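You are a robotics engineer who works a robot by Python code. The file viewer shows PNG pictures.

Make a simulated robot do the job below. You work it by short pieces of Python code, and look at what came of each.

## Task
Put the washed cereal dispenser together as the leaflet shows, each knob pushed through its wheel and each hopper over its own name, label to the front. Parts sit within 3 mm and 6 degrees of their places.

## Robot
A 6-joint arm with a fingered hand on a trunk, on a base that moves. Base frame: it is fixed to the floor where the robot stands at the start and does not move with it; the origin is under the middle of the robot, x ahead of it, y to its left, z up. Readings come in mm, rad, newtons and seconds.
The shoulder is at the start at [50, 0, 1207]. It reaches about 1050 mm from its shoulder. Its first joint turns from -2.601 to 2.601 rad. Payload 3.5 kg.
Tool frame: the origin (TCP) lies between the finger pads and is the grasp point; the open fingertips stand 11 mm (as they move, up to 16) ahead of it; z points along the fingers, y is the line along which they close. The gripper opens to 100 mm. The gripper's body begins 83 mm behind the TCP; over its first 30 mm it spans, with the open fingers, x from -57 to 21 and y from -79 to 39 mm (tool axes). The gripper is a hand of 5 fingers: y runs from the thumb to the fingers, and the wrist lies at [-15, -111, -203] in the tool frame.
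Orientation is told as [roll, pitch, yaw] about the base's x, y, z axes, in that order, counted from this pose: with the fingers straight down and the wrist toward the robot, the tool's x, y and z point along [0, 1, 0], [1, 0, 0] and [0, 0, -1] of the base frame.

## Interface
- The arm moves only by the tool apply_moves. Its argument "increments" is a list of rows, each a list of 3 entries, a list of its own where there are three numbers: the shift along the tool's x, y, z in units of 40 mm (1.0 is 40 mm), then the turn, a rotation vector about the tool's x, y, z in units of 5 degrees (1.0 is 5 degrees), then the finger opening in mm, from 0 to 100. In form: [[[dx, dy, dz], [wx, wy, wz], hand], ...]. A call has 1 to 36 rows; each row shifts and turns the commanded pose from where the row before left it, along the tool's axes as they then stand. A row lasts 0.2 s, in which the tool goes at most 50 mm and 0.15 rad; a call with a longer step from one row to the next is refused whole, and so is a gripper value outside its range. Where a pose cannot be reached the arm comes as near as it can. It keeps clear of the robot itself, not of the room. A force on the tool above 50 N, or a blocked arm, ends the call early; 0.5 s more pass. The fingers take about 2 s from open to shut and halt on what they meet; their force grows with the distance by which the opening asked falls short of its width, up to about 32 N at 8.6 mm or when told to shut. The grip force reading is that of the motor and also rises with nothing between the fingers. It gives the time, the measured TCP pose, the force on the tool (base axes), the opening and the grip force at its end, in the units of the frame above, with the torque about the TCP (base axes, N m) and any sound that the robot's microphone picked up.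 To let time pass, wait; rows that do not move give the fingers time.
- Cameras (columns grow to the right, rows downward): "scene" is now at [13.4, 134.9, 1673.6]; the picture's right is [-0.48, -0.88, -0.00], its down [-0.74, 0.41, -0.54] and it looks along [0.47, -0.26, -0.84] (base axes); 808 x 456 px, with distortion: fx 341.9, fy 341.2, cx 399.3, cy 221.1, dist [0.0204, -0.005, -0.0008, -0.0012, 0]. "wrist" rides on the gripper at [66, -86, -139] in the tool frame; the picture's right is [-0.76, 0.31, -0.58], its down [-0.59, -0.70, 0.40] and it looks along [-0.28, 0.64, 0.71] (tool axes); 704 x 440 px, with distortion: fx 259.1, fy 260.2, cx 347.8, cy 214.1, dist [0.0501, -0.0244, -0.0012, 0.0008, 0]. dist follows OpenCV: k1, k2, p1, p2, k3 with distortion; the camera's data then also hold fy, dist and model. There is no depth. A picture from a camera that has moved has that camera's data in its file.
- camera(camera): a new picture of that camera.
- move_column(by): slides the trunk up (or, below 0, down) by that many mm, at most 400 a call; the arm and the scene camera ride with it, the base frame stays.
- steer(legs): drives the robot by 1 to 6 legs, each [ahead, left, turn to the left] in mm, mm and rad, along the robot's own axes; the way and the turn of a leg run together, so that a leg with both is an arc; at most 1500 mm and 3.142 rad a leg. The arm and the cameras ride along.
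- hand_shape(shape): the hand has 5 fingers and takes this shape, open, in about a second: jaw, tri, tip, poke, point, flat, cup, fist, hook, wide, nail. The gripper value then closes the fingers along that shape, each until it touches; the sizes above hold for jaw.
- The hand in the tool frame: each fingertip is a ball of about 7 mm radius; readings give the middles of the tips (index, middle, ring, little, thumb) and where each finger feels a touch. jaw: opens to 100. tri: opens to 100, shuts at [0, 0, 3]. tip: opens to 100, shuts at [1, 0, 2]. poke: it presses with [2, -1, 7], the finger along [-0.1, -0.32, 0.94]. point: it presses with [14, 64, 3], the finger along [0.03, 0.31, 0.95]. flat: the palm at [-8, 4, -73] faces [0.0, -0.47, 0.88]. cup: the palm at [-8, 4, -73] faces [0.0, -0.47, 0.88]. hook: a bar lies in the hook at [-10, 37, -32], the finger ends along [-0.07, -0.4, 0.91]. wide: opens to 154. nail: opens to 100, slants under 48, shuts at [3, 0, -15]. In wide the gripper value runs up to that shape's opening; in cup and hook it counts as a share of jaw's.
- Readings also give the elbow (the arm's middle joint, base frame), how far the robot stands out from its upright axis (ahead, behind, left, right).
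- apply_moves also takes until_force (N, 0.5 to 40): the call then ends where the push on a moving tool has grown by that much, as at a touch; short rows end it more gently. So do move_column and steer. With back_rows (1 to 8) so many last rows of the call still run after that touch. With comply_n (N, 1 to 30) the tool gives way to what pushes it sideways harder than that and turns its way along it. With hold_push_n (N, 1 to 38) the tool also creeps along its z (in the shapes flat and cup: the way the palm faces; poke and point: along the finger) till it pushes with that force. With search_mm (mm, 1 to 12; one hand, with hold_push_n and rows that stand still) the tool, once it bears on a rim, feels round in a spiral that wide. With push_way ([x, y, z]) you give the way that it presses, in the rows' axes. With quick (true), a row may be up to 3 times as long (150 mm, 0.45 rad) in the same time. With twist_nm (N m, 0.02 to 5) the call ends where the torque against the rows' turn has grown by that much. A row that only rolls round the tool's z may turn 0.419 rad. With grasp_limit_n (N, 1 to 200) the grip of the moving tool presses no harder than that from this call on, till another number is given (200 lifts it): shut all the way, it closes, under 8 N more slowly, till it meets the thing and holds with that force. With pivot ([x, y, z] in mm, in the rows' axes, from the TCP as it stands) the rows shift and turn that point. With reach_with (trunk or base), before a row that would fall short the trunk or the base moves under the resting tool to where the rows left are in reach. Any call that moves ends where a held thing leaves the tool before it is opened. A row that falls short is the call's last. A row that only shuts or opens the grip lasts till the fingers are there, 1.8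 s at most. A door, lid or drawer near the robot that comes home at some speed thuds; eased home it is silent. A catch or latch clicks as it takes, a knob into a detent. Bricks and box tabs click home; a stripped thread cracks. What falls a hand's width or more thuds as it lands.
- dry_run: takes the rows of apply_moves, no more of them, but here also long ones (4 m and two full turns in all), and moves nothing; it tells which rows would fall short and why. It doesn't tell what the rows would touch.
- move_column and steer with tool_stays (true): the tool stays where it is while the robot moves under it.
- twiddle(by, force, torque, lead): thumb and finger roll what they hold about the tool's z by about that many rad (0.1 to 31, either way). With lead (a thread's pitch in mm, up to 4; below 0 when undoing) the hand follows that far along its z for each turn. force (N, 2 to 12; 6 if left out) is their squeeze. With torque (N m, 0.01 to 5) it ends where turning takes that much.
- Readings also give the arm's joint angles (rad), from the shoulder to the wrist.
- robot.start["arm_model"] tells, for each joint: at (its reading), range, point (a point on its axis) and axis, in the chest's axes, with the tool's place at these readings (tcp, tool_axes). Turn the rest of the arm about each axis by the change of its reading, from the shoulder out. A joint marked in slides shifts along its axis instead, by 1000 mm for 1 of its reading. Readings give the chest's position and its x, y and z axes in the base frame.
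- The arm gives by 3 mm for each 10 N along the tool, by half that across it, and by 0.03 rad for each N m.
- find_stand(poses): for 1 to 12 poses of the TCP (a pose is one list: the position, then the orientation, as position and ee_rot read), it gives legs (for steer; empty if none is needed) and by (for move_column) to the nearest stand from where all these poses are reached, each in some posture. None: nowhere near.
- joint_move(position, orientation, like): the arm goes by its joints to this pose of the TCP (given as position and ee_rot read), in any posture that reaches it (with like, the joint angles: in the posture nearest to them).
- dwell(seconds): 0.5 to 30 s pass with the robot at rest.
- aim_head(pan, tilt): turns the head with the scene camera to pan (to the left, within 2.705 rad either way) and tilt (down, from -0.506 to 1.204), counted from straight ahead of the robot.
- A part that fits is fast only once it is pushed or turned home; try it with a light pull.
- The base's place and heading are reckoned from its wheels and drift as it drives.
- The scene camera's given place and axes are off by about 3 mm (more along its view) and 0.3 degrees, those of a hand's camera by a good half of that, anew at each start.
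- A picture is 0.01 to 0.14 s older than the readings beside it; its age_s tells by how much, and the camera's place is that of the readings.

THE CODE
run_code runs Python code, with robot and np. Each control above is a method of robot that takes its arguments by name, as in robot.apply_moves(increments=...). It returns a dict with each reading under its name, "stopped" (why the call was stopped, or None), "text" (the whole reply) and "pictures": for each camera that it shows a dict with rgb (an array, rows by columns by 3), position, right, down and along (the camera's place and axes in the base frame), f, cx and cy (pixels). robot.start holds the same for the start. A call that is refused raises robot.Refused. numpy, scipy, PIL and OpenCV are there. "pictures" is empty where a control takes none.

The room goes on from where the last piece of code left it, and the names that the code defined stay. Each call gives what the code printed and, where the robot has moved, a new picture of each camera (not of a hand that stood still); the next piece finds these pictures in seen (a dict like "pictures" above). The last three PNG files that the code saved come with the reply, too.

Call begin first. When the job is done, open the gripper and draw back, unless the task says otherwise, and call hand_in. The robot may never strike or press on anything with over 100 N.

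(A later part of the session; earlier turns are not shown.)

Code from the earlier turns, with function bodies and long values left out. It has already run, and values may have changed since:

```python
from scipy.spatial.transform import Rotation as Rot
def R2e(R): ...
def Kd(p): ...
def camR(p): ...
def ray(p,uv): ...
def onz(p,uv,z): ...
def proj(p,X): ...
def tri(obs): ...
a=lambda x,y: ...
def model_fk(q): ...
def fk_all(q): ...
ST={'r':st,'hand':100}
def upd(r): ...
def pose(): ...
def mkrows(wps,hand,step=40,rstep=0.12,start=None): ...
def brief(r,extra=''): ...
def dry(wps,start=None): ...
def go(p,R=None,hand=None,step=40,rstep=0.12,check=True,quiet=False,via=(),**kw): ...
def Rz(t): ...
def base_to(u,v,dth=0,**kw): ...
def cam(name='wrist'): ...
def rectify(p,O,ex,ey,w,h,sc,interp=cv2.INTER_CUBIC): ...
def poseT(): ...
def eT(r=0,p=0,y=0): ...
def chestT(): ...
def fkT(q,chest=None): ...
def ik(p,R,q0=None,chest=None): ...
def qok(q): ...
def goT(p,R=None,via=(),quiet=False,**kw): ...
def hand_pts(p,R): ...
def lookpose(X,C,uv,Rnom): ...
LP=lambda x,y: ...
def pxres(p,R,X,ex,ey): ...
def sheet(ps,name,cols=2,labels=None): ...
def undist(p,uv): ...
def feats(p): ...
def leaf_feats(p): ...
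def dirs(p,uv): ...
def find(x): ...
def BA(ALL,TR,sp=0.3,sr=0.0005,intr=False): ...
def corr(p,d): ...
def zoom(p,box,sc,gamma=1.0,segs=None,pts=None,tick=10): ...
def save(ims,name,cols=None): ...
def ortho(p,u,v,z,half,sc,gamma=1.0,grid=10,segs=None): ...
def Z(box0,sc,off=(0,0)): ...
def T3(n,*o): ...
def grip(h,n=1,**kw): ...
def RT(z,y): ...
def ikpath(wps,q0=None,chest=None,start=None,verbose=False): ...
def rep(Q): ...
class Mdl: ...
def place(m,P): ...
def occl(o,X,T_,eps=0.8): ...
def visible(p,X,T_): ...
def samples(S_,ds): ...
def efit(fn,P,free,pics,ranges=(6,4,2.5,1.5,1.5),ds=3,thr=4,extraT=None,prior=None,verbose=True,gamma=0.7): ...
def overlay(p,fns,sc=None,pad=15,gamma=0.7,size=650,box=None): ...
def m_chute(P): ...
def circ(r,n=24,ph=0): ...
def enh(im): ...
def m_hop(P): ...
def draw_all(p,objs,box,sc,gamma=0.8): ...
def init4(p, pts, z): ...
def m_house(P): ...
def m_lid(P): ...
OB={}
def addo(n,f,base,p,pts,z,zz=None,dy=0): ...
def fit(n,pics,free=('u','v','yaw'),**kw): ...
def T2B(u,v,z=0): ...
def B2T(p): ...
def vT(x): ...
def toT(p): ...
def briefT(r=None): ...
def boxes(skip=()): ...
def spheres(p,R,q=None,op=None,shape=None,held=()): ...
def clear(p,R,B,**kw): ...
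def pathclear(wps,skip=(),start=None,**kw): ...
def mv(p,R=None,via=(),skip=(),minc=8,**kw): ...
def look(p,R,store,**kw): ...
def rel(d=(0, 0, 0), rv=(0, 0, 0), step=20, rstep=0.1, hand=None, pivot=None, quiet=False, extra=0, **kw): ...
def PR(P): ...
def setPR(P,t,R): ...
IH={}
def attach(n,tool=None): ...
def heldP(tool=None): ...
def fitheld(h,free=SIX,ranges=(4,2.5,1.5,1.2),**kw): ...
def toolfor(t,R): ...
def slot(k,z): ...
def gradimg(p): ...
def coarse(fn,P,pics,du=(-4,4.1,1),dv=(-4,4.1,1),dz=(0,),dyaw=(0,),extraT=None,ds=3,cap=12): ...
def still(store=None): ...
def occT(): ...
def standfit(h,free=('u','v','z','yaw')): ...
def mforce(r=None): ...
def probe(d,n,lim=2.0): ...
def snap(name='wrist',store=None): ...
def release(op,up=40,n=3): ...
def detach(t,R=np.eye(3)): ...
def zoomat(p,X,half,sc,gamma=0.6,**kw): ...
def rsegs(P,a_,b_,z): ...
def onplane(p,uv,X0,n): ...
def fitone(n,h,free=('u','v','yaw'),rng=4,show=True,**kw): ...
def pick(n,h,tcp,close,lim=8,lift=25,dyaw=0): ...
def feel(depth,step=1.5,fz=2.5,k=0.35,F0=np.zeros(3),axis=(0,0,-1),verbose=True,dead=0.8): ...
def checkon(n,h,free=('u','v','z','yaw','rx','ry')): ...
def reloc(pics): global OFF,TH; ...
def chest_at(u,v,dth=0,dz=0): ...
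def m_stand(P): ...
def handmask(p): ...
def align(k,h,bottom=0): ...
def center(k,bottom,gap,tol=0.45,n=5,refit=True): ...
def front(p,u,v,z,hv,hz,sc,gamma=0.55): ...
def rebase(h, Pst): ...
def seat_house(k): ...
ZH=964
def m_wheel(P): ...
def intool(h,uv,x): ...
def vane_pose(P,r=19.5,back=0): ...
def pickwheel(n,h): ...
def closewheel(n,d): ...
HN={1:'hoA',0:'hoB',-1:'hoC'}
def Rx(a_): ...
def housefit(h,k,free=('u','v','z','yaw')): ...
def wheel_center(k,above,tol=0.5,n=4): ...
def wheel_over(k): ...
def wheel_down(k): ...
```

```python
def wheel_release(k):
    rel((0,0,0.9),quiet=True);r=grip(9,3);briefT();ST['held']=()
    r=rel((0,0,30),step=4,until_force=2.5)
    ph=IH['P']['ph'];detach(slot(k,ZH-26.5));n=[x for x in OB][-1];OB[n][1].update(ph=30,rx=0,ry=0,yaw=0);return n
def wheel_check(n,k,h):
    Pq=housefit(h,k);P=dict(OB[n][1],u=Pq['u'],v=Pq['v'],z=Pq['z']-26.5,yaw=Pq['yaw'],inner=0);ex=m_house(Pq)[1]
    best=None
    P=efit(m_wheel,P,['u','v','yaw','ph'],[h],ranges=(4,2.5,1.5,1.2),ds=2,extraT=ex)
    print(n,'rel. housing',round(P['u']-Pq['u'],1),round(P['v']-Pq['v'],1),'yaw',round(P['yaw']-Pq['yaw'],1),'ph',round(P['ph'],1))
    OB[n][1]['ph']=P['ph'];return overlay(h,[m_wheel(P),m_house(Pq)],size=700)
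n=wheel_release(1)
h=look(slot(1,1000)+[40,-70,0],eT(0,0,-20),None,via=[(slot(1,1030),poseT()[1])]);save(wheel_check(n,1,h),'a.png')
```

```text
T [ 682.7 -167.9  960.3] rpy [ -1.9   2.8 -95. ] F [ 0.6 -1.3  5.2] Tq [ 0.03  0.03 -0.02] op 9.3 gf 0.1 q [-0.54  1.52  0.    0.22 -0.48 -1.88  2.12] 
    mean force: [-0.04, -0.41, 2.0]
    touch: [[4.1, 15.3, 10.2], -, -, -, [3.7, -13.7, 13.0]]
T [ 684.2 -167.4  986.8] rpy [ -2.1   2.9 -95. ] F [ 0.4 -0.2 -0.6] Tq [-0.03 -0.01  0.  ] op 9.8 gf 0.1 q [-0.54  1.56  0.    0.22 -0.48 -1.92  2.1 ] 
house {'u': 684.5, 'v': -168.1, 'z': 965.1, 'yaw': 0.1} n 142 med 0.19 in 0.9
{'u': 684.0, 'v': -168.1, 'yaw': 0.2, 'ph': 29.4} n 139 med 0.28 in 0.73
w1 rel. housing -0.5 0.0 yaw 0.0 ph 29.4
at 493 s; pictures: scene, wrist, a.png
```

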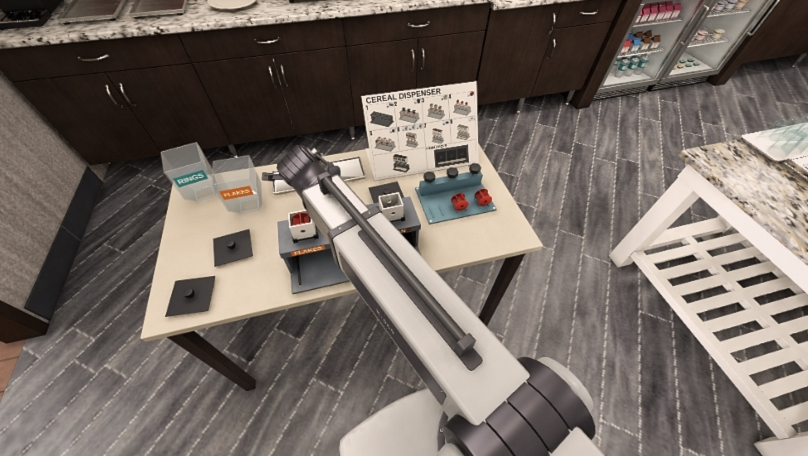

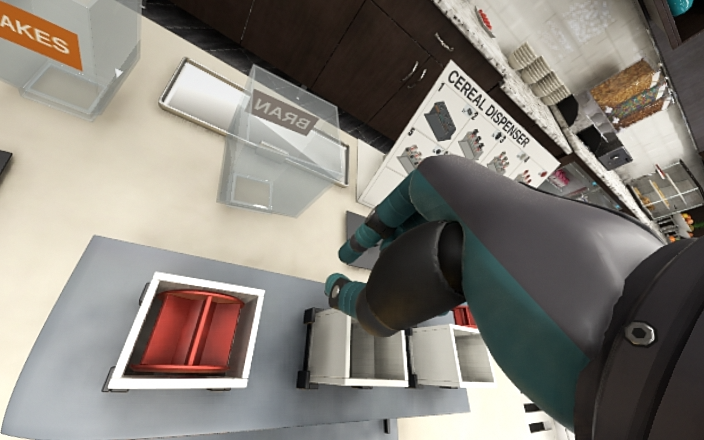

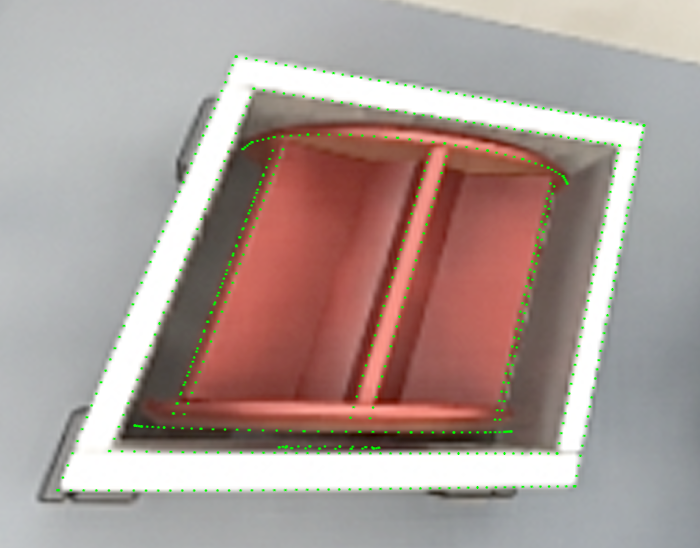

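```python
def wheel_get(n):
    P=OB[n][1];tcp,R=vane_pose(P,back=30)
    h=look(tcp,R,None,via=[((720,-560,1040),eT(0,15,-60)),(tcp+[0,-10,120],R)])
    h0=pickwheel(n,h);d=vane_pose(OB[n][1],r=19)[0]-h0['tool'][0]
    return closewheel(n,d)
h,Ph=wheel_get('w2')
```

```text
w2 {'u': 769.9, 'v': -680.2, 'yaw': 0.1, 'ph': -2.2} n 224 med 0.22 in 0.7
w2 {'u': 769.7, 'v': -680.8, 'yaw': -0.1, 'ph': -2.1} n 206 med 0.27 in 0.65
corr [0.2 0.3 2.3]
T [ 768.4 -691.8  812.5] rpy [ -0.2  28.4 -89.6] F [-0.1  0.1  0.1] Tq [0.01 0.01 0.01] op 8.5 gf 0.1 q [ 0.37  1.35  0.    0.26 -0.15 -1.3   1.23] STOP: stopped in row 5: the force on the tool changed by as much as was asked; the commanded pose now lies on the row's line, as far along as the tool got
    touch: [[4.9, 15.7, 9.9], -, -, -, [4.1, -14.5, 12.3]]
    stopped in row 5: the force on the tool changed by as much as was asked; the commanded pose now lies on the row's line, as far along as the tool got
w2 {'u': 769.5, 'v': -679.8, 'ph': -3.5} n 174 med 0.21 in 0.76
left [0.6 0.8 0.5]
w2 {'u': 770.7, 'v': -682.0, 'ph': -4.1} n 134 med 0.71 in 0.44
T [ 769.3 -690.1  812.2] rpy [ -0.2  28.4 -89.6] F [-0.2 -0.2  0.7] Tq [0.01 0.01 0.03] op 0.0 gf 8.9 q [ 0.37  1.35  0.    0.26 -0.15 -1.3   1.23] 
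    mean force: [0.0, -0.09, 0.43]
    touch: [[1.9, 1.0, 1.7], -, -, -, [1.2, -0.2, 1.7]]
[1.7, 6.5, 1.1] [1.1, -6.7, 2.7]
T [ 769.6 -691.9  832.9] rpy [ -0.2  28.4 -89.6] F [-1.  -0.4  0.4] Tq [-0.03 -0.02 -0.02] op 0.0 gf 9.4 q [ 0.37  1.38  0.    0.26 -0.14 -1.32  1.22] 
    touch: [[2.0, 1.9, 2.6], -, -, -, [0.8, -0.2, 1.4]]
held {'u': 770.3, 'v': -684.9, 'z': 811.8, 'yaw': 5.7, 'ry': -2.2, 'ph': -8.5} n 181 med 0.17 in 0.84
  in tool [ 1.4  2.8 21.7]
at 506 s; pictures: scene, wrist, a.png
```

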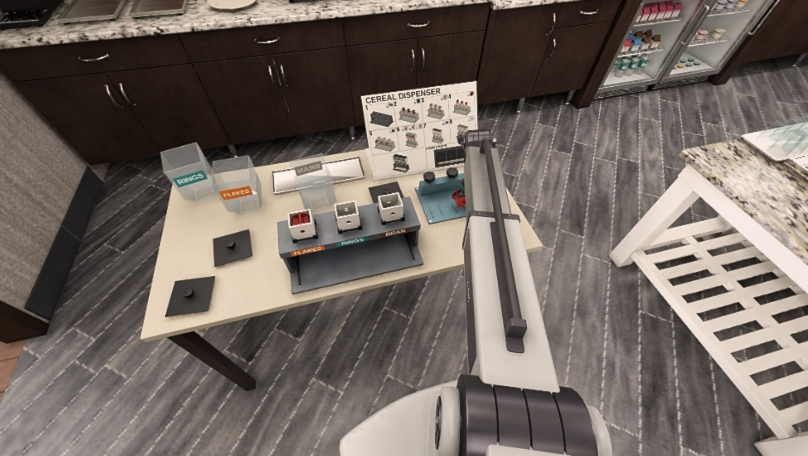

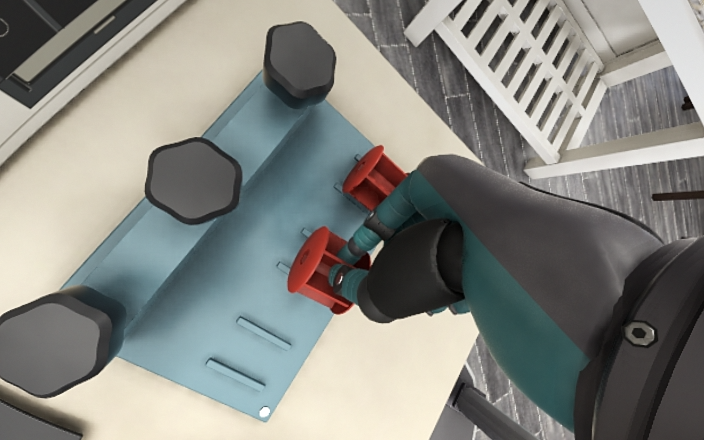

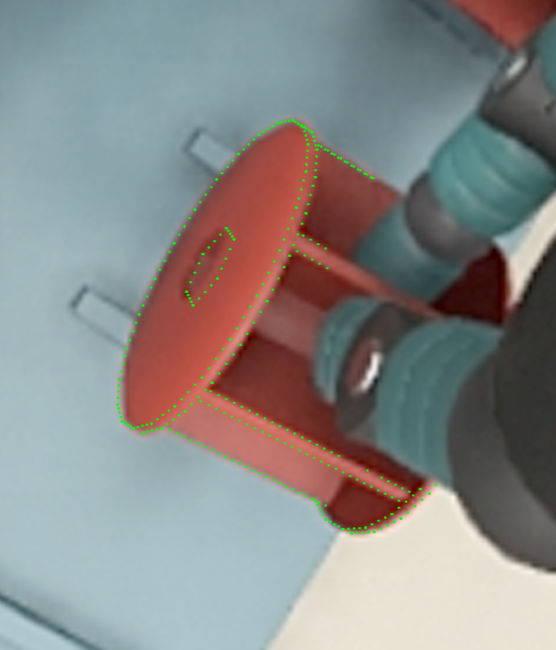

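```python
def wheel_down(k):
    rel((0,0,-20),step=5,until_force=3,quiet=True)
    h,Ph,Pq,d=wheel_center(k,10,tol=0.6,n=2);rel(np.r_[d[:2]*0.6,0],quiet=True)
    a_=feel(24,step=4,fz=1.5,F0=np.array([0,0,-0.3]),verbose=False);print(a_)
    if a_[1]: print(feel(17,step=1.2,fz=0.9,F0=np.array([0,0,-0.3]),verbose=False))
    h=still();Ph=heldP(h['tool']);Pq=housefit(h,k);dd=PR(Ph)[0]-PR(Pq)[0]
    print('wheel rel. housing top',dd.round(1));briefT()
    save(overlay(h,[m_wheel(Ph),m_house(Pq)],pad=15,size=800),'a.png');return dd
h,Ph,Pq,d=wheel_over(0);dd=wheel_down(0)
if dd[2]<-24:
    n=wheel_release(0)
    h=look(slot(0,1000)+[40,-70,0],eT(0,0,-20),None,via=[(slot(0,1030),poseT()[1])]);save(wheel_check(n,0,h),'b.png')
```

```text
[ 684.86 -293.15 1027.9 ] [ -0.09   6.79 -95.68]
held {'u': 683.4, 'v': -293.1, 'z': 1005.4, 'yaw': -0.6, 'ry': -1.5, 'rx': -25.3} n 30 med 0.3 in 0.57
  in tool [ 0.9  3.8 21.7]
house {'u': 683.4, 'v': -292.3, 'z': 964.5, 'yaw': -0.4} n 179 med 0.15 in 0.97
to go [-0.   0.7 -9.9] turn [0.  1.5 0.2] vane 86.2
held {'u': 687.7, 'v': -289.3, 'z': 998.0, 'yaw': -0.1, 'ry': 0.8, 'rx': -17.0} n 31 med 0.23 in 0.84
  in tool [ 1.7  0.2 17.3]
house {'u': 685.6, 'v': -292.2, 'z': 963.1, 'yaw': -0.5} n 176 med 0.13 in 0.94
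to go [-2.1 -2.9 -3.9] turn [-0.  -0.8 -0.4] vane 94.5
held {'u': 683.0, 'v': -291.3, 'z': 994.1, 'yaw': -0.9, 'ry': 1.1, 'rx': -16.7} n 29 med 0.22 in 0.83
  in tool [ 0.5  0.8 19.4]
house {'u': 684.2, 'v': -292.4, 'z': 964.3, 'yaw': -0.4} n 173 med 0.12 in 0.95
to go [ 1.2 -1.1  1.2] turn [-0.  -1.1  0.5] vane 94.8
held {'u': 684.1, 'v': -291.9, 'z': 991.9, 'yaw': 0.3, 'ry': -1.9, 'rx': -10.2} n 35 med 0.22 in 0.8
  in tool [ 0.4  0.5 21.3]
house {'u': 684.8, 'v': -291.8, 'z': 963.4, 'yaw': -0.5} n 175 med 0.13 in 0.95
to go [0.7 0.1 2.6] turn [ 0.   1.9 -0.8] vane 101.3
held {'u': 683.7, 'v': -292.9, 'z': 970.6, 'yaw': -2.2, 'ry': -0.3, 'rx': -7.2} n 55 med 0.33 in 0.67
  in tool [-1.3  1.5 25.9]
house {'u': 684.5, 'v': -292.8, 'z': 965.0, 'yaw': -0.6} n 171 med 0.16 in 0.94
to go [0.8 0.1 4.3] turn [0.  0.3 1.7] vane 104.3
held {'u': 682.2, 'v': -293.7, 'z': 971.5, 'yaw': -0.1, 'ry': 0.5, 'rx': -6.2} n 64 med 0.47 in 0.58
  in tool [-3.3  1.6 29.5]
house {'u': 683.8, 'v': -293.7, 'z': 964.9, 'yaw': -0.6} n 173 med 0.12 in 0.96
to go [ 1.6 -0.   3.4] turn [-0.  -0.5 -0.5] vane 105.3
(24, True)
(17.0, True)
house {'u': 683.8, 'v': -293.5, 'z': 964.7, 'yaw': -0.5} n 176 med 0.19 in 0.94
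wheel rel. housing top [ -0.6   0.5 -31.7]
T [ 688.4 -294.9  962.4] rpy [ -1.5   6.2 -95.2] F [-0.4  1.1 -0.7] Tq [-0.01 -0.01 -0.01] op 0.0 gf 8.8 q [-0.35  1.52  0.    0.17 -0.48 -1.77  1.96] 
    mean force: [-0.03, -0.05, 0.24]
T [ 689.4 -292.4  963. ] rpy [ -1.5   6.2 -95.2] F [-0.1  0.9  0.5] Tq [-0.03 -0.01  0.02] op 9.5 gf 0.1 q [-0.36  1.52  0.    0.17 -0.48 -1.77  1.96] 
    mean force: [0.0, -0.1, -0.05]
T [ 689.9 -292.2  993.2] rpy [ -1.5   6.2 -95.2] F [ 0.2 -0.1  0.3] Tq [-0.02  0.01  0.03] op 9.6 gf 0.0 q [-0.35  1.57  0.    0.17 -0.48 -1.81  1.94] 
house {'u': 684.6, 'v': -293.7, 'z': 965.3, 'yaw': -0.7} n 150 med 0.24 in 0.78
{'u': 684.3, 'v': -293.8, 'yaw': 1.5, 'ph': 32.7} n 87 med 0.4 in 0.6
w2 rel. housing -0.3 -0.0 yaw 2.1 ph 32.7
at 552 s; pictures: scene, wrist, a.png, b.png
```

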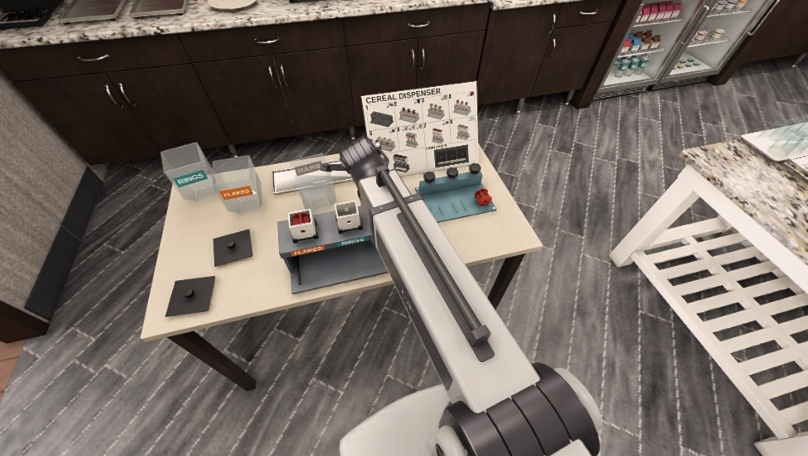

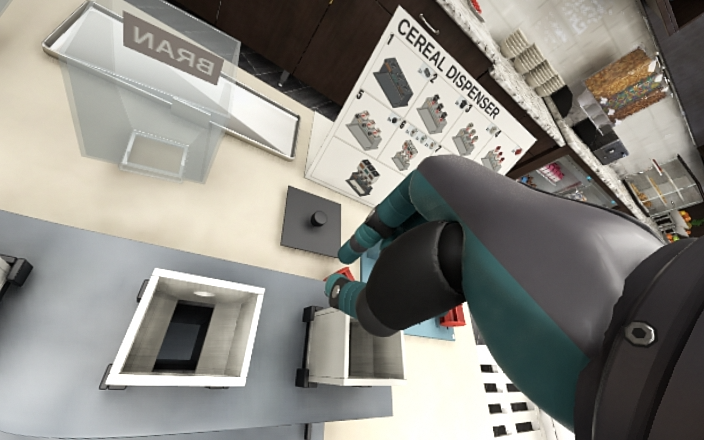

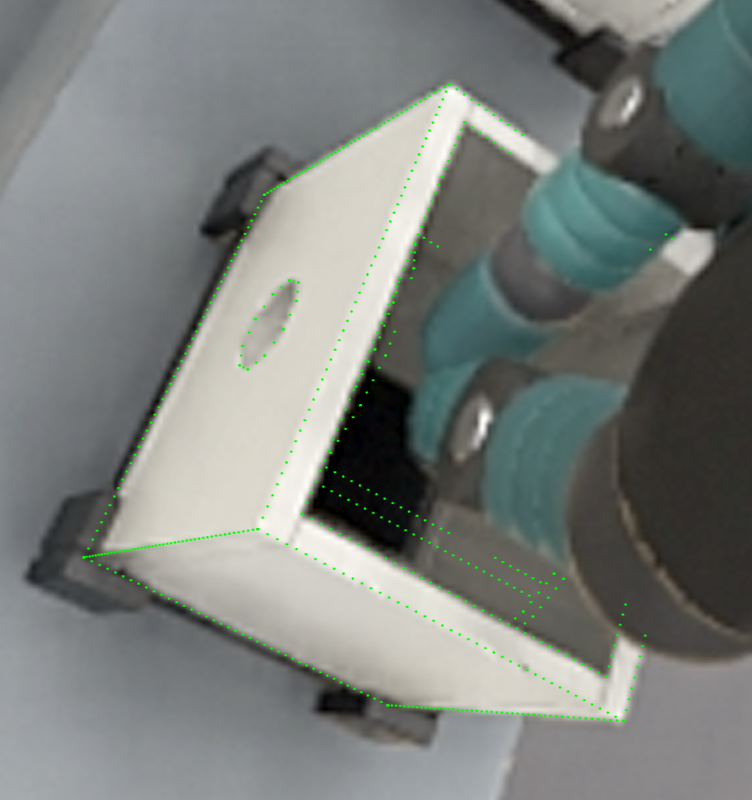

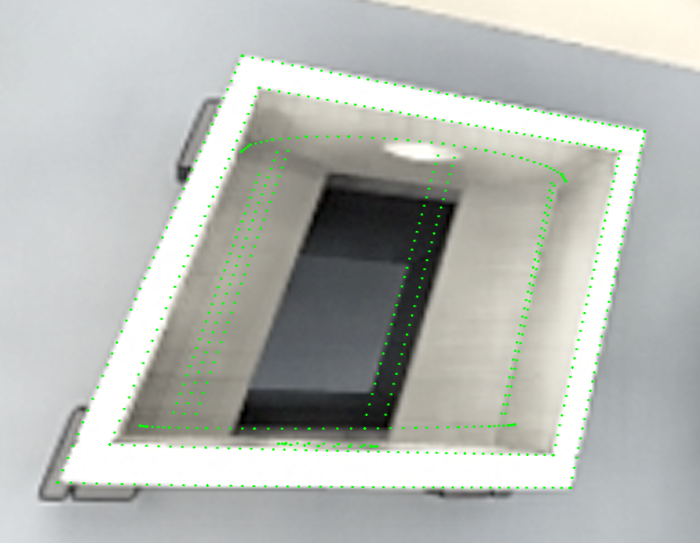

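```python
print(ST['r']['text'])
L=[];look((760,-620,1020),eT(0,0,0),L,via=[((730,-400,1040),eT(0,0,-10))])
s_=snap('scene');save([zoom(s_,(330,130,530,290),4,0.8)],'a.png')
```

```text
time: 552.3
position: [634.8, -505.1, 997.6]
ee_rot: [-0.002, 0.0, -0.561]
wrist_force: [0.2, -0.3, -0.5]
mean force: [-0.03, -0.01, 0.53]
wrist_torque: [0.02, -0.01, 0.0]
opening: 9.6
gripper_force: 0.0
shape: tip
fingertips: [[1.1, 10.4, 3.2], [-9.0, -12.6, -31.9], [-23.7, -15.9, -41.2], [-32.2, -16.9, -48.7], [0.3, -12.3, 3.0]]
joint angles: [-0.166, 1.56, 0.0, 0.063, -0.356, -1.009, 0.616]
elbow: [433.9, -455.4, 1202.2]
trunk travel left (down, up): [-702.0, 8.0]
robot x, y, heading: [-58.9, -421.3, -0.214]
stands out: [737.0, 343.0, 317.0, 310.0]
chest position: [-58.9, -420.3, 1207.9]
chest axes: [[0.977, -0.2132, 0.0006], [0.2132, 0.977, -0.0008], [-0.0004, 0.001, 1.0]]
head pan, tilt: [-0.25, 0.899]
at 555 s; pictures: scene, wrist, a.png
```

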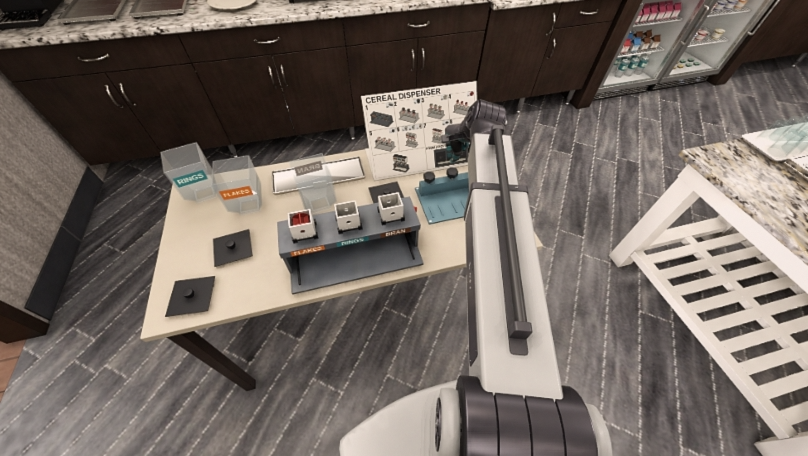

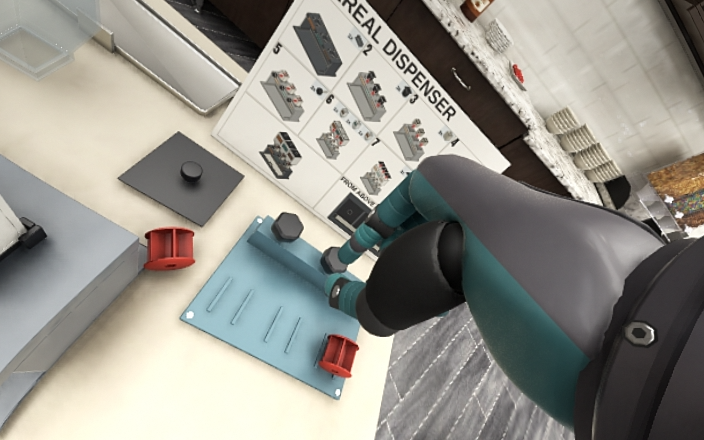

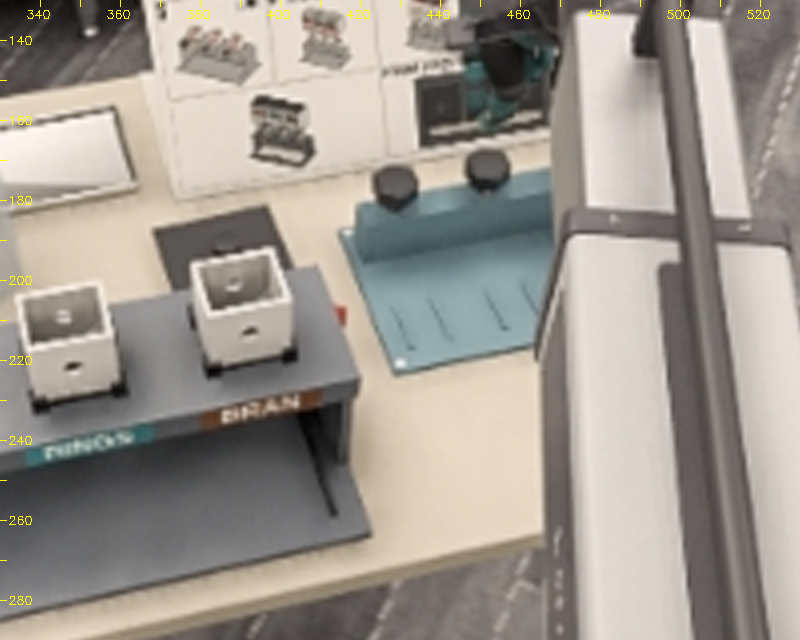

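```python
look((810,-600,930),eT(0,0,0),L);look((800,-580,900),eT(0,10,30),L)
save([zoom(L[0],(120,205,220,305),5),zoomat(L[1],(795,-512,784),60,4.2,0.8),zoomat(L[2],(795,-512,784),60,4.2,0.8)],'a.png')
print(onz(L[0],(170,247),790))
```

```text
[ 782.24 -501.97  790.  ]
at 559 s; pictures: scene, wrist, a.png
```

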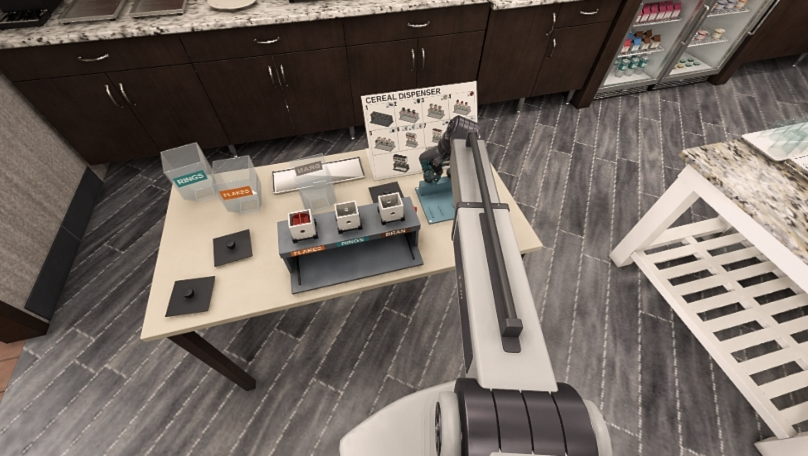

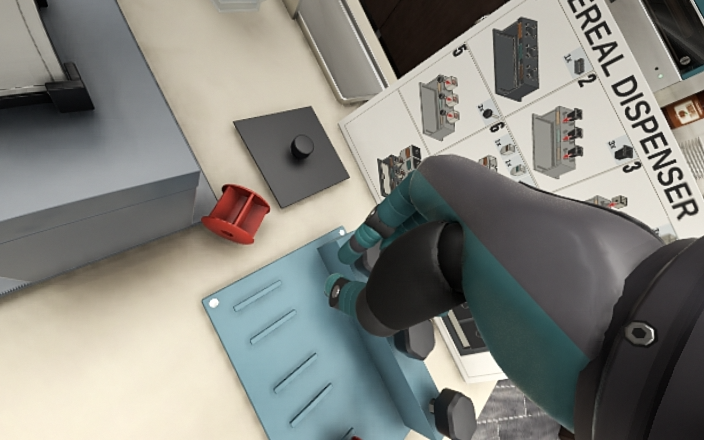

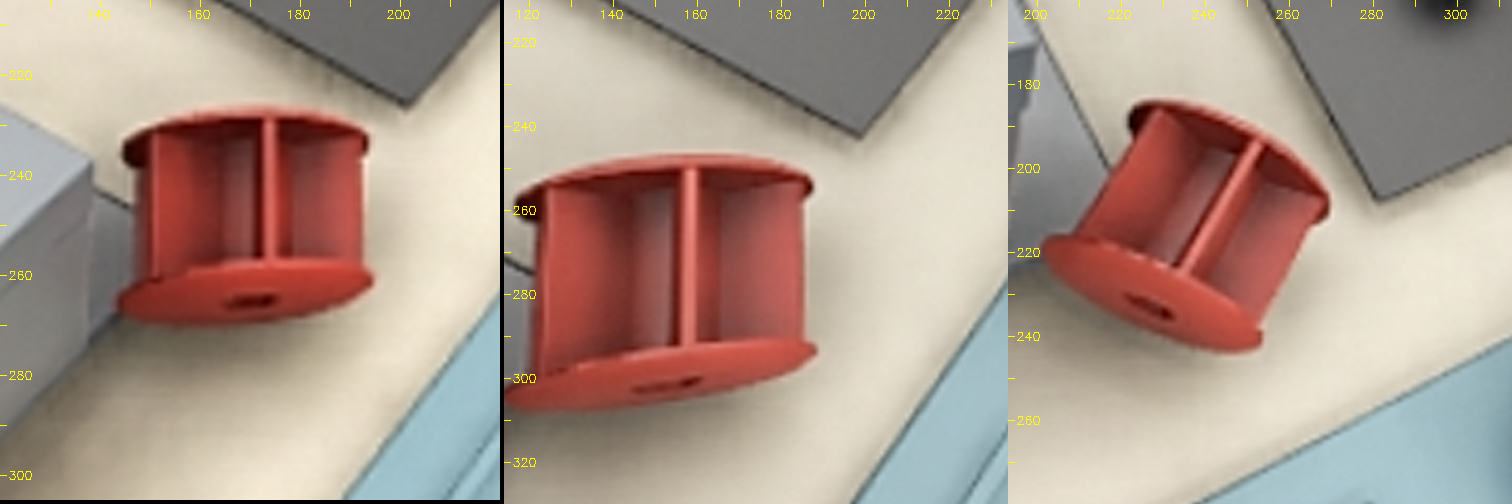

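```python
c1_=T3('hole',(L[0],(170.3,265.2)),(L[1],(153.5,301.7)),(L[2],(227,233)))
v1=T3('vane f',(L[0],(174,257)),(L[1],(158,292.5)),(L[2],(235,224)));v2=T3('vane b',(L[0],(174,228.5)),(L[1],(158.5,250)),(L[2],(253,193)))
ax=(v2-v1);ax[2]=0;ax/=np.linalg.norm(ax);c=c1_+ax*20;yw=np.degrees(np.arctan2(ax[1],ax[0]))
w=Rz(-np.radians(yw))@(v1-c);ph=np.degrees(np.arctan2(w[2],w[1]))%60;print(c,yw,ph)
P=dict(OB['w3'][1],u=c[0],v=c[1],z=784,yaw=yw,ph=ph,rx=0,ry=0);OB['w2']=(m_wheel,P)
for l in L: P=fitone('w2',l,('u','v','yaw','ph'),ds=2)
fitone('lid3',L[1],show=False);checkon('hoC',L[0] if False else look((720,-520,1020),eT(0,0,10),None,via=[((800,-580,1020),eT(0,10,30))]))
for y in (P['yaw'],P['yaw']-180,P['yaw']+180):
  for pit in (0,10,20):
    for rl in (0,-15,15):
        R=eT(0,pit,y)@Rot.from_euler('y',rl,degrees=True).as_matrix()
        if abs(y)<130: print(round(y),pit,rl,clear((P['u'],P['v'],784+18+3),R,boxes(['w2']),op=50,shape='tri'))
```

```text
hole [ 764.5 -516.1  795.6] [1.0, 0.7, 1.1]
vane f [ 766.5 -516.1  825.2] [1.6, 0.8, 1.5]
vane b [ 790.6 -496.9  829.5] [1.2, 0.7, 0.8]
[ 780.16 -503.57  795.57] 38.66154327617122 32.44395503424178
w2 {'u': 782.1, 'v': -502.8, 'yaw': 37.8, 'ph': 34.4} n 307 med 0.38 in 0.71
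w2 {'u': 782.6, 'v': -502.9, 'yaw': 38.2, 'ph': 34.1} n 310 med 0.37 in 0.65
w2 {'u': 783.5, 'v': -500.3, 'yaw': 38.1, 'ph': 35.0} n 294 med 0.29 in 0.69
lid3 {'u': 887.3, 'v': -451.9, 'yaw': 2.6} n 241 med 0.12 in 0.84
stand {'u': 685.5, 'v': -295.2, 'z': 899.5, 'yaw': 0.0} n 269 med 0.31 in 0.71
hoC off [-0.4  0.9 -0.6 -0.1] tilt -0.1 -0.1
38 0 0 (8.5, 'standback', [3.0, -22.0, -88.0])
38 0 -15 (-12.9, 'standback', [3.0, -22.0, -88.0])
38 0 15 (21.1, 'standside', [-0.0, -33.0, 3.0])
38 10 0 (9.9, 'standside', [3.0, -32.0, -65.0])
38 10 -15 (-8.2, 'hoC', [66.0, -86.0, -143.0])
38 10 15 (21.1, 'standside', [0.0, -33.0, 3.0])
38 20 0 (0.9, 'hoC', [66.0, -86.0, -143.0])
38 20 -15 (-23.1, 'hoC', [66.0, -86.0, -143.0])
38 20 15 (20.8, 'standback', [-0.0, -33.0, 3.0])
at 561 s; pictures: scene, wrist, a.png
```

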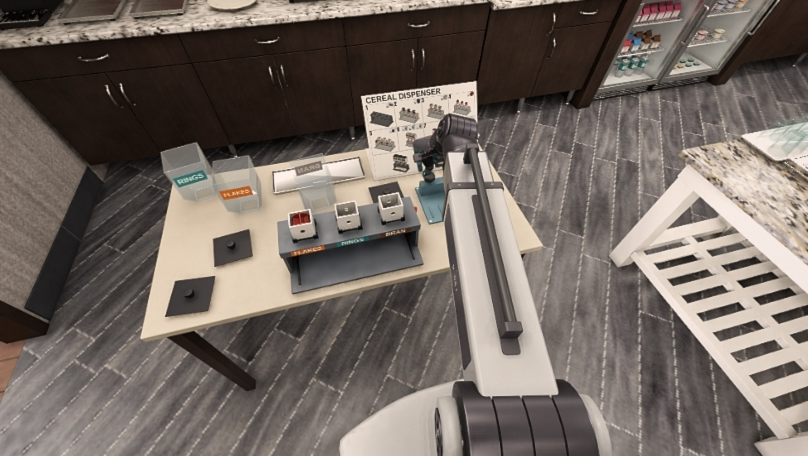

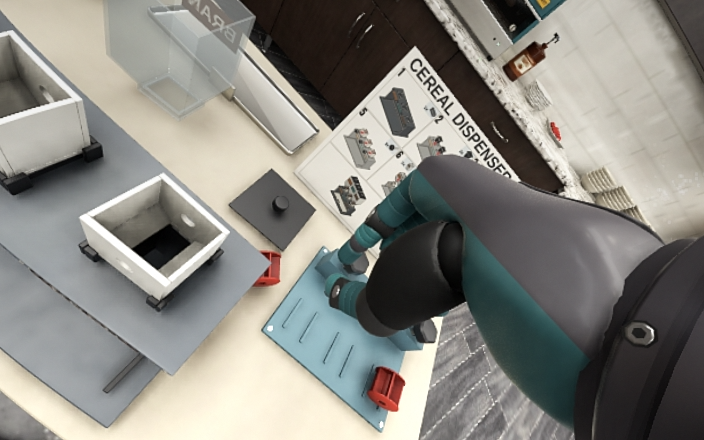

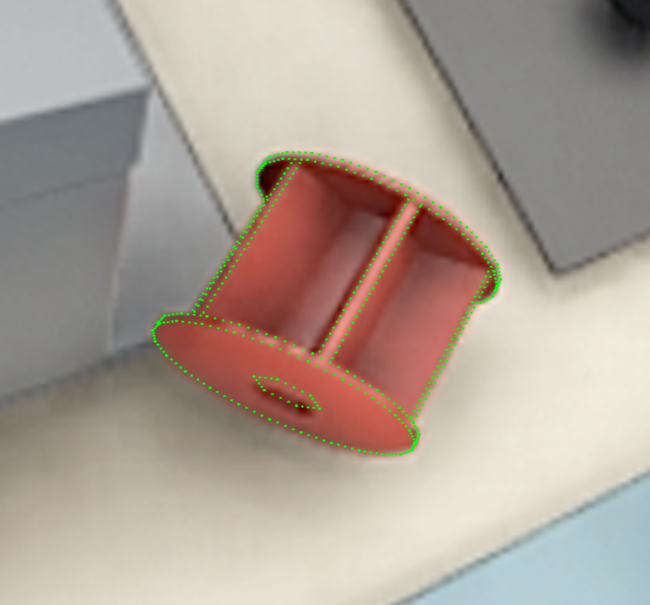

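```python
for l in L[1:]: efit(m_wheel,dict(P),['u','v','z','yaw','ry','ph'],[l],ranges=(2,1.5,1.2),ds=2)
upd(robot.hand_shape(shape='tri'));grip(52,2)
def disc_pose(P,roll=0,up=17.5,back=0):
    t,Rw=PR(P);R=eT(0,0,P['yaw'])@Rot.from_euler('y',roll,degrees=True).as_matrix()
    return t-R[:,2]*(up+3.3+back)+R[:,1]*1.8,R
tcp,R=disc_pose(P,15,back=28)
h=look(tcp,R,None,via=[((800,-560,1010),R),(tcp+[12,-25,60],R)]);briefT()
P=fitone('w2',h,('u','v','yaw','ph'),ds=2);efit(m_wheel,dict(P),['u','v','z','yaw','ry','ph'],[h],ranges=(2,1.5,1.2),ds=2)
```

```text
{'u': 783.0, 'v': -502.9, 'z': 782.5, 'yaw': 38.6, 'ry': 3.3, 'ph': 29.6} n 249 med 0.39 in 0.65
{'u': 782.7, 'v': -501.0, 'z': 786.3, 'yaw': 38.0, 'ry': 0.8, 'ph': 34.6} n 294 med 0.26 in 0.76
T [ 791.  -508.5  827.5] rpy [15.4 -0.1 38.3] F [-1.1  0.7 -0.1] Tq [-0.01  0.04  0.01] op 52.7 gf 0.1 q [ 0.29  1.31  0.    0.24  0.72 -1.2  -1.11] 
    mean force: [0.13, -0.07, -0.11]
w2 {'u': 783.1, 'v': -501.8, 'yaw': 38.2, 'ph': 34.8} n 223 med 0.26 in 0.76
{'u': 782.5, 'v': -502.3, 'z': 785.0, 'yaw': 38.1, 'ry': 0.8, 'ph': 34.6} n 225 med 0.26 in 0.8
at 568 s; pictures: scene, wrist, a.png
```

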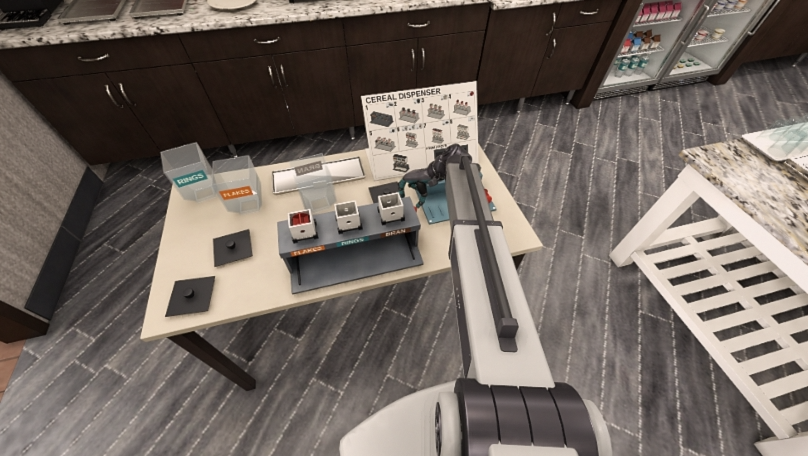

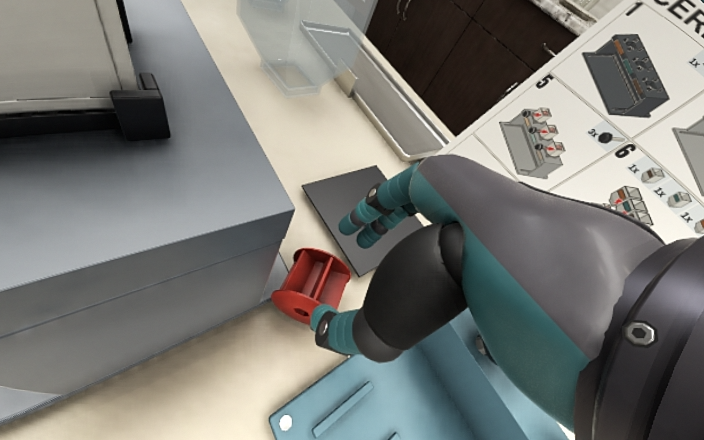

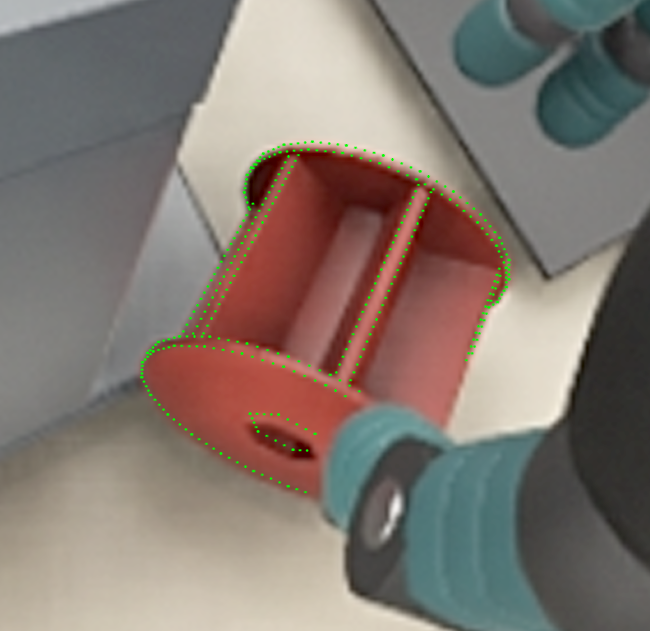

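```python
def m_wheel2(P):
    S_,T_=_mw(dict(P,hr=0.01));m=Mdl();ph=np.radians(P['ph'])
    for sg in (-1,1): m.loop([(sg*(P['L']/2+P['hub']),y,z) for y,z in circ(P['hr'],6,ph+np.radians(P['hph']))])
    S2,_=place(m,P);keep=np.linalg.norm(S_[:,0]-S_[:,1],axis=1)>0.1
    return np.vstack([S_[keep],S2]),T_
_mw=m_wheel;m_wheel=m_wheel2
for n in ('w1','w2','w3'): OB[n]=(m_wheel,dict(OB[n][1],hub=1.5))
efit(m_wheel,OB['w2'][1],['u','v','hub','hr','hph'],[h],ranges=(2,1.5,1.2),ds=1.5)
def holding(n=3,minop=15):
    r=ST['r'];t=[l for l in r['text'].split('\n') if l.startswith('touch')]
    ok=bool(t) and t[0].count('[')-1>=n and r['opening']>minop
    if not ok: raise RuntimeError('not holding: %s %s'%(r['opening'],t))
def pickdisc(n,h,roll):
    P=OB[n][1];tcp,R=disc_pose(P,roll,17,back=14);rel(tcp-h['tool'][0],quiet=True,step=8,until_force=3)
    h=still();P=fitone(n,h,('u','v','yaw','ph'),ds=2,rng=2.8,show=False)
    tcp,R=disc_pose(P,roll,17);rel(tcp-h['tool'][0],step=4,until_force=3)
    h0=still();P=fitone(n,h0,('u','v'),ds=2,rng=2,show=False);print('left',(disc_pose(P,roll,17)[0]-h0['tool'][0]).round(1))
    grip(26,3,grasp_limit_n=10);briefT();attach(n,h0['tool']);holding()
    rel((0,0,22),step=5);holding();h=still()
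    Ph=fitheld(h,('u','v','z','yaw','ry','ph'),ds=2);IH['P']['ph']=Ph['ph'];save(overlay(h,m_wheel(Ph),pad=25),'a.png');return h,Ph
h,Ph=pickdisc('w2',h,15)
```

```text
{'u': 783.1, 'v': -501.8, 'hub': 1.6, 'hr': 6.5, 'hph': 23.8} n 312 med 0.24 in 0.78
w2 {'u': 782.3, 'v': -501.9, 'yaw': 38.2, 'ph': 34.7} n 238 med 0.2 in 0.83
T [ 787.  -505.   803.5] rpy [15.4 -0.1 38.3] F [ 1.  -0.4  0.4] Tq [-0.01 -0.    0.01] op 52.7 gf 0.2 q [ 0.29  1.27  0.    0.24  0.73 -1.17 -1.13] 
w2 {'u': 783.0, 'v': -503.1} n 214 med 0.26 in 0.79
left [-0.5 -0.2  0.9]
T [ 787.1 -505.1  803.7] rpy [15.4 -0.1 38.3] F [ 0.6  0.  -0.4] Tq [-0.02  0.03 -0.03] op 34.5 gf 10.3 q [ 0.29  1.27  0.    0.24  0.73 -1.17 -1.13] 
    mean force: [0.01, -0.09, 0.23]
    touch: [[9.5, 17.6, 3.9], [-9.3, 18.5, 3.9], -, -, [0.2, -23.9, 3.0]]
T [ 789.1 -505.3  825.3] rpy [15.4 -0.1 38.3] F [-0.2 -0.6  0.3] Tq [-0.01 -0.02  0.02] op 34.5 gf 9.7 q [ 0.29  1.3   0.    0.24  0.72 -1.19 -1.11] 
    touch: [[9.3, 18.6, 4.2], [-9.2, 17.3, 4.1], -, -, [0.8, -23.3, 3.5]]
held {'u': 782.1, 'v': -504.3, 'z': 803.4, 'yaw': 37.3, 'ry': 0.9, 'ph': 36.5} n 181 med 0.18 in 0.89
  in tool [-1.5 -3.4 21.7]
at 575 s; pictures: scene, wrist, a.png
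```

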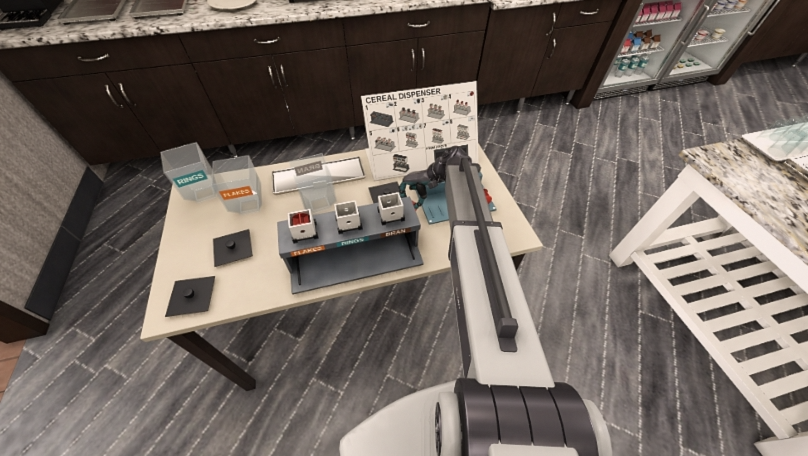

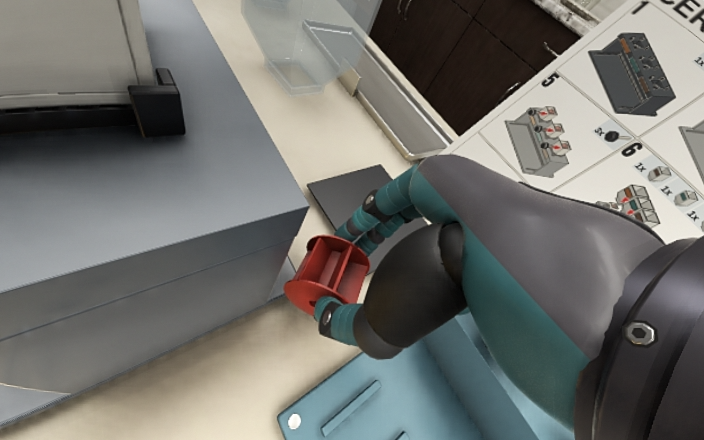

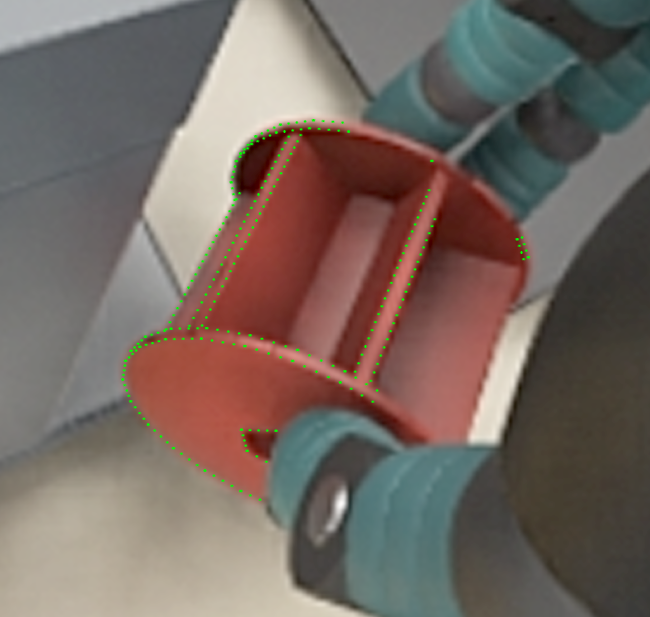

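```python
def wheel_over(k):
    ST['held']=[(tuple(IH['t']),32)]
    Ro=eT()@IH['R'];th=np.degrees(np.arctan2(Ro[2,1],Ro[1,1]))
    tp,tR=toolfor(slot(k,ZH+42),Rx(th));p,R=poseT();print(tp,np.degrees(R2e(tR)),th)
    mv(p+[15,-25,60],R,step=20,minc=0,quiet=True);holding()
    mv((760,p[1]-25,1045),R,step=25,minc=3,quiet=True);holding()
    mv(tp+[0,0,15],tR,via=[((720,-470,1045),tR)],step=25,rstep=0.08,minc=3,quiet=True);holding()
    mv(tp,tR,minc=3,quiet=True);holding()
    return wheel_center(k,31)
h,Ph,Pq,d=wheel_over(0)
```

```text
[ 689.3  -291.98 1027.71] [-0.02 -0.63  1.25] -15.324918262255974
held {'u': 685.7, 'v': -294.4, 'z': 1005.3, 'yaw': 0.0, 'ry': 1.0, 'rx': -13.4} n 181 med 0.16 in 0.87
  in tool [-1.  -3.5 22.2]
house {'u': 686.3, 'v': -295.0, 'z': 964.4, 'yaw': -0.9} n 174 med 0.14 in 0.93
to go [ 0.6 -0.6 -9.9] turn [-0.  -1.  -0.9] vane 143.1
held {'u': 686.3, 'v': -294.5, 'z': 994.8, 'yaw': -0.8, 'ry': -0.3, 'rx': -13.4} n 183 med 0.17 in 0.88
  in tool [-1.  -3.6 22.2]
house {'u': 685.7, 'v': -295.1, 'z': 962.9, 'yaw': -0.9} n 166 med 0.13 in 0.95
to go [-0.6 -0.6 -0.9] turn [ 0.   0.3 -0.1] vane 143.1
held {'u': 686.0, 'v': -294.3, 'z': 993.8, 'yaw': -0.7, 'ry': -0.3, 'rx': -13.3} n 182 med 0.17 in 0.88
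  in tool [-1.  -3.6 22.2]
house {'u': 685.4, 'v': -294.6, 'z': 963.0, 'yaw': -0.8} n 165 med 0.11 in 0.93
to go [-0.6 -0.3  0.2] turn [ 0.   0.3 -0.1] vane 143.1
held {'u': 683.6, 'v': -293.7, 'z': 994.0, 'yaw': -1.2, 'ry': -1.0, 'rx': -14.3} n 176 med 0.17 in 0.9
  in tool [-1.1 -3.7 22.4]
house {'u': 684.0, 'v': -293.8, 'z': 963.7, 'yaw': -0.8} n 155 med 0.11 in 0.96
to go [ 0.4 -0.1  0.7] turn [0.  1.  0.4] vane 142.2
at 587 s; pictures: scene, wrist, a.png
```

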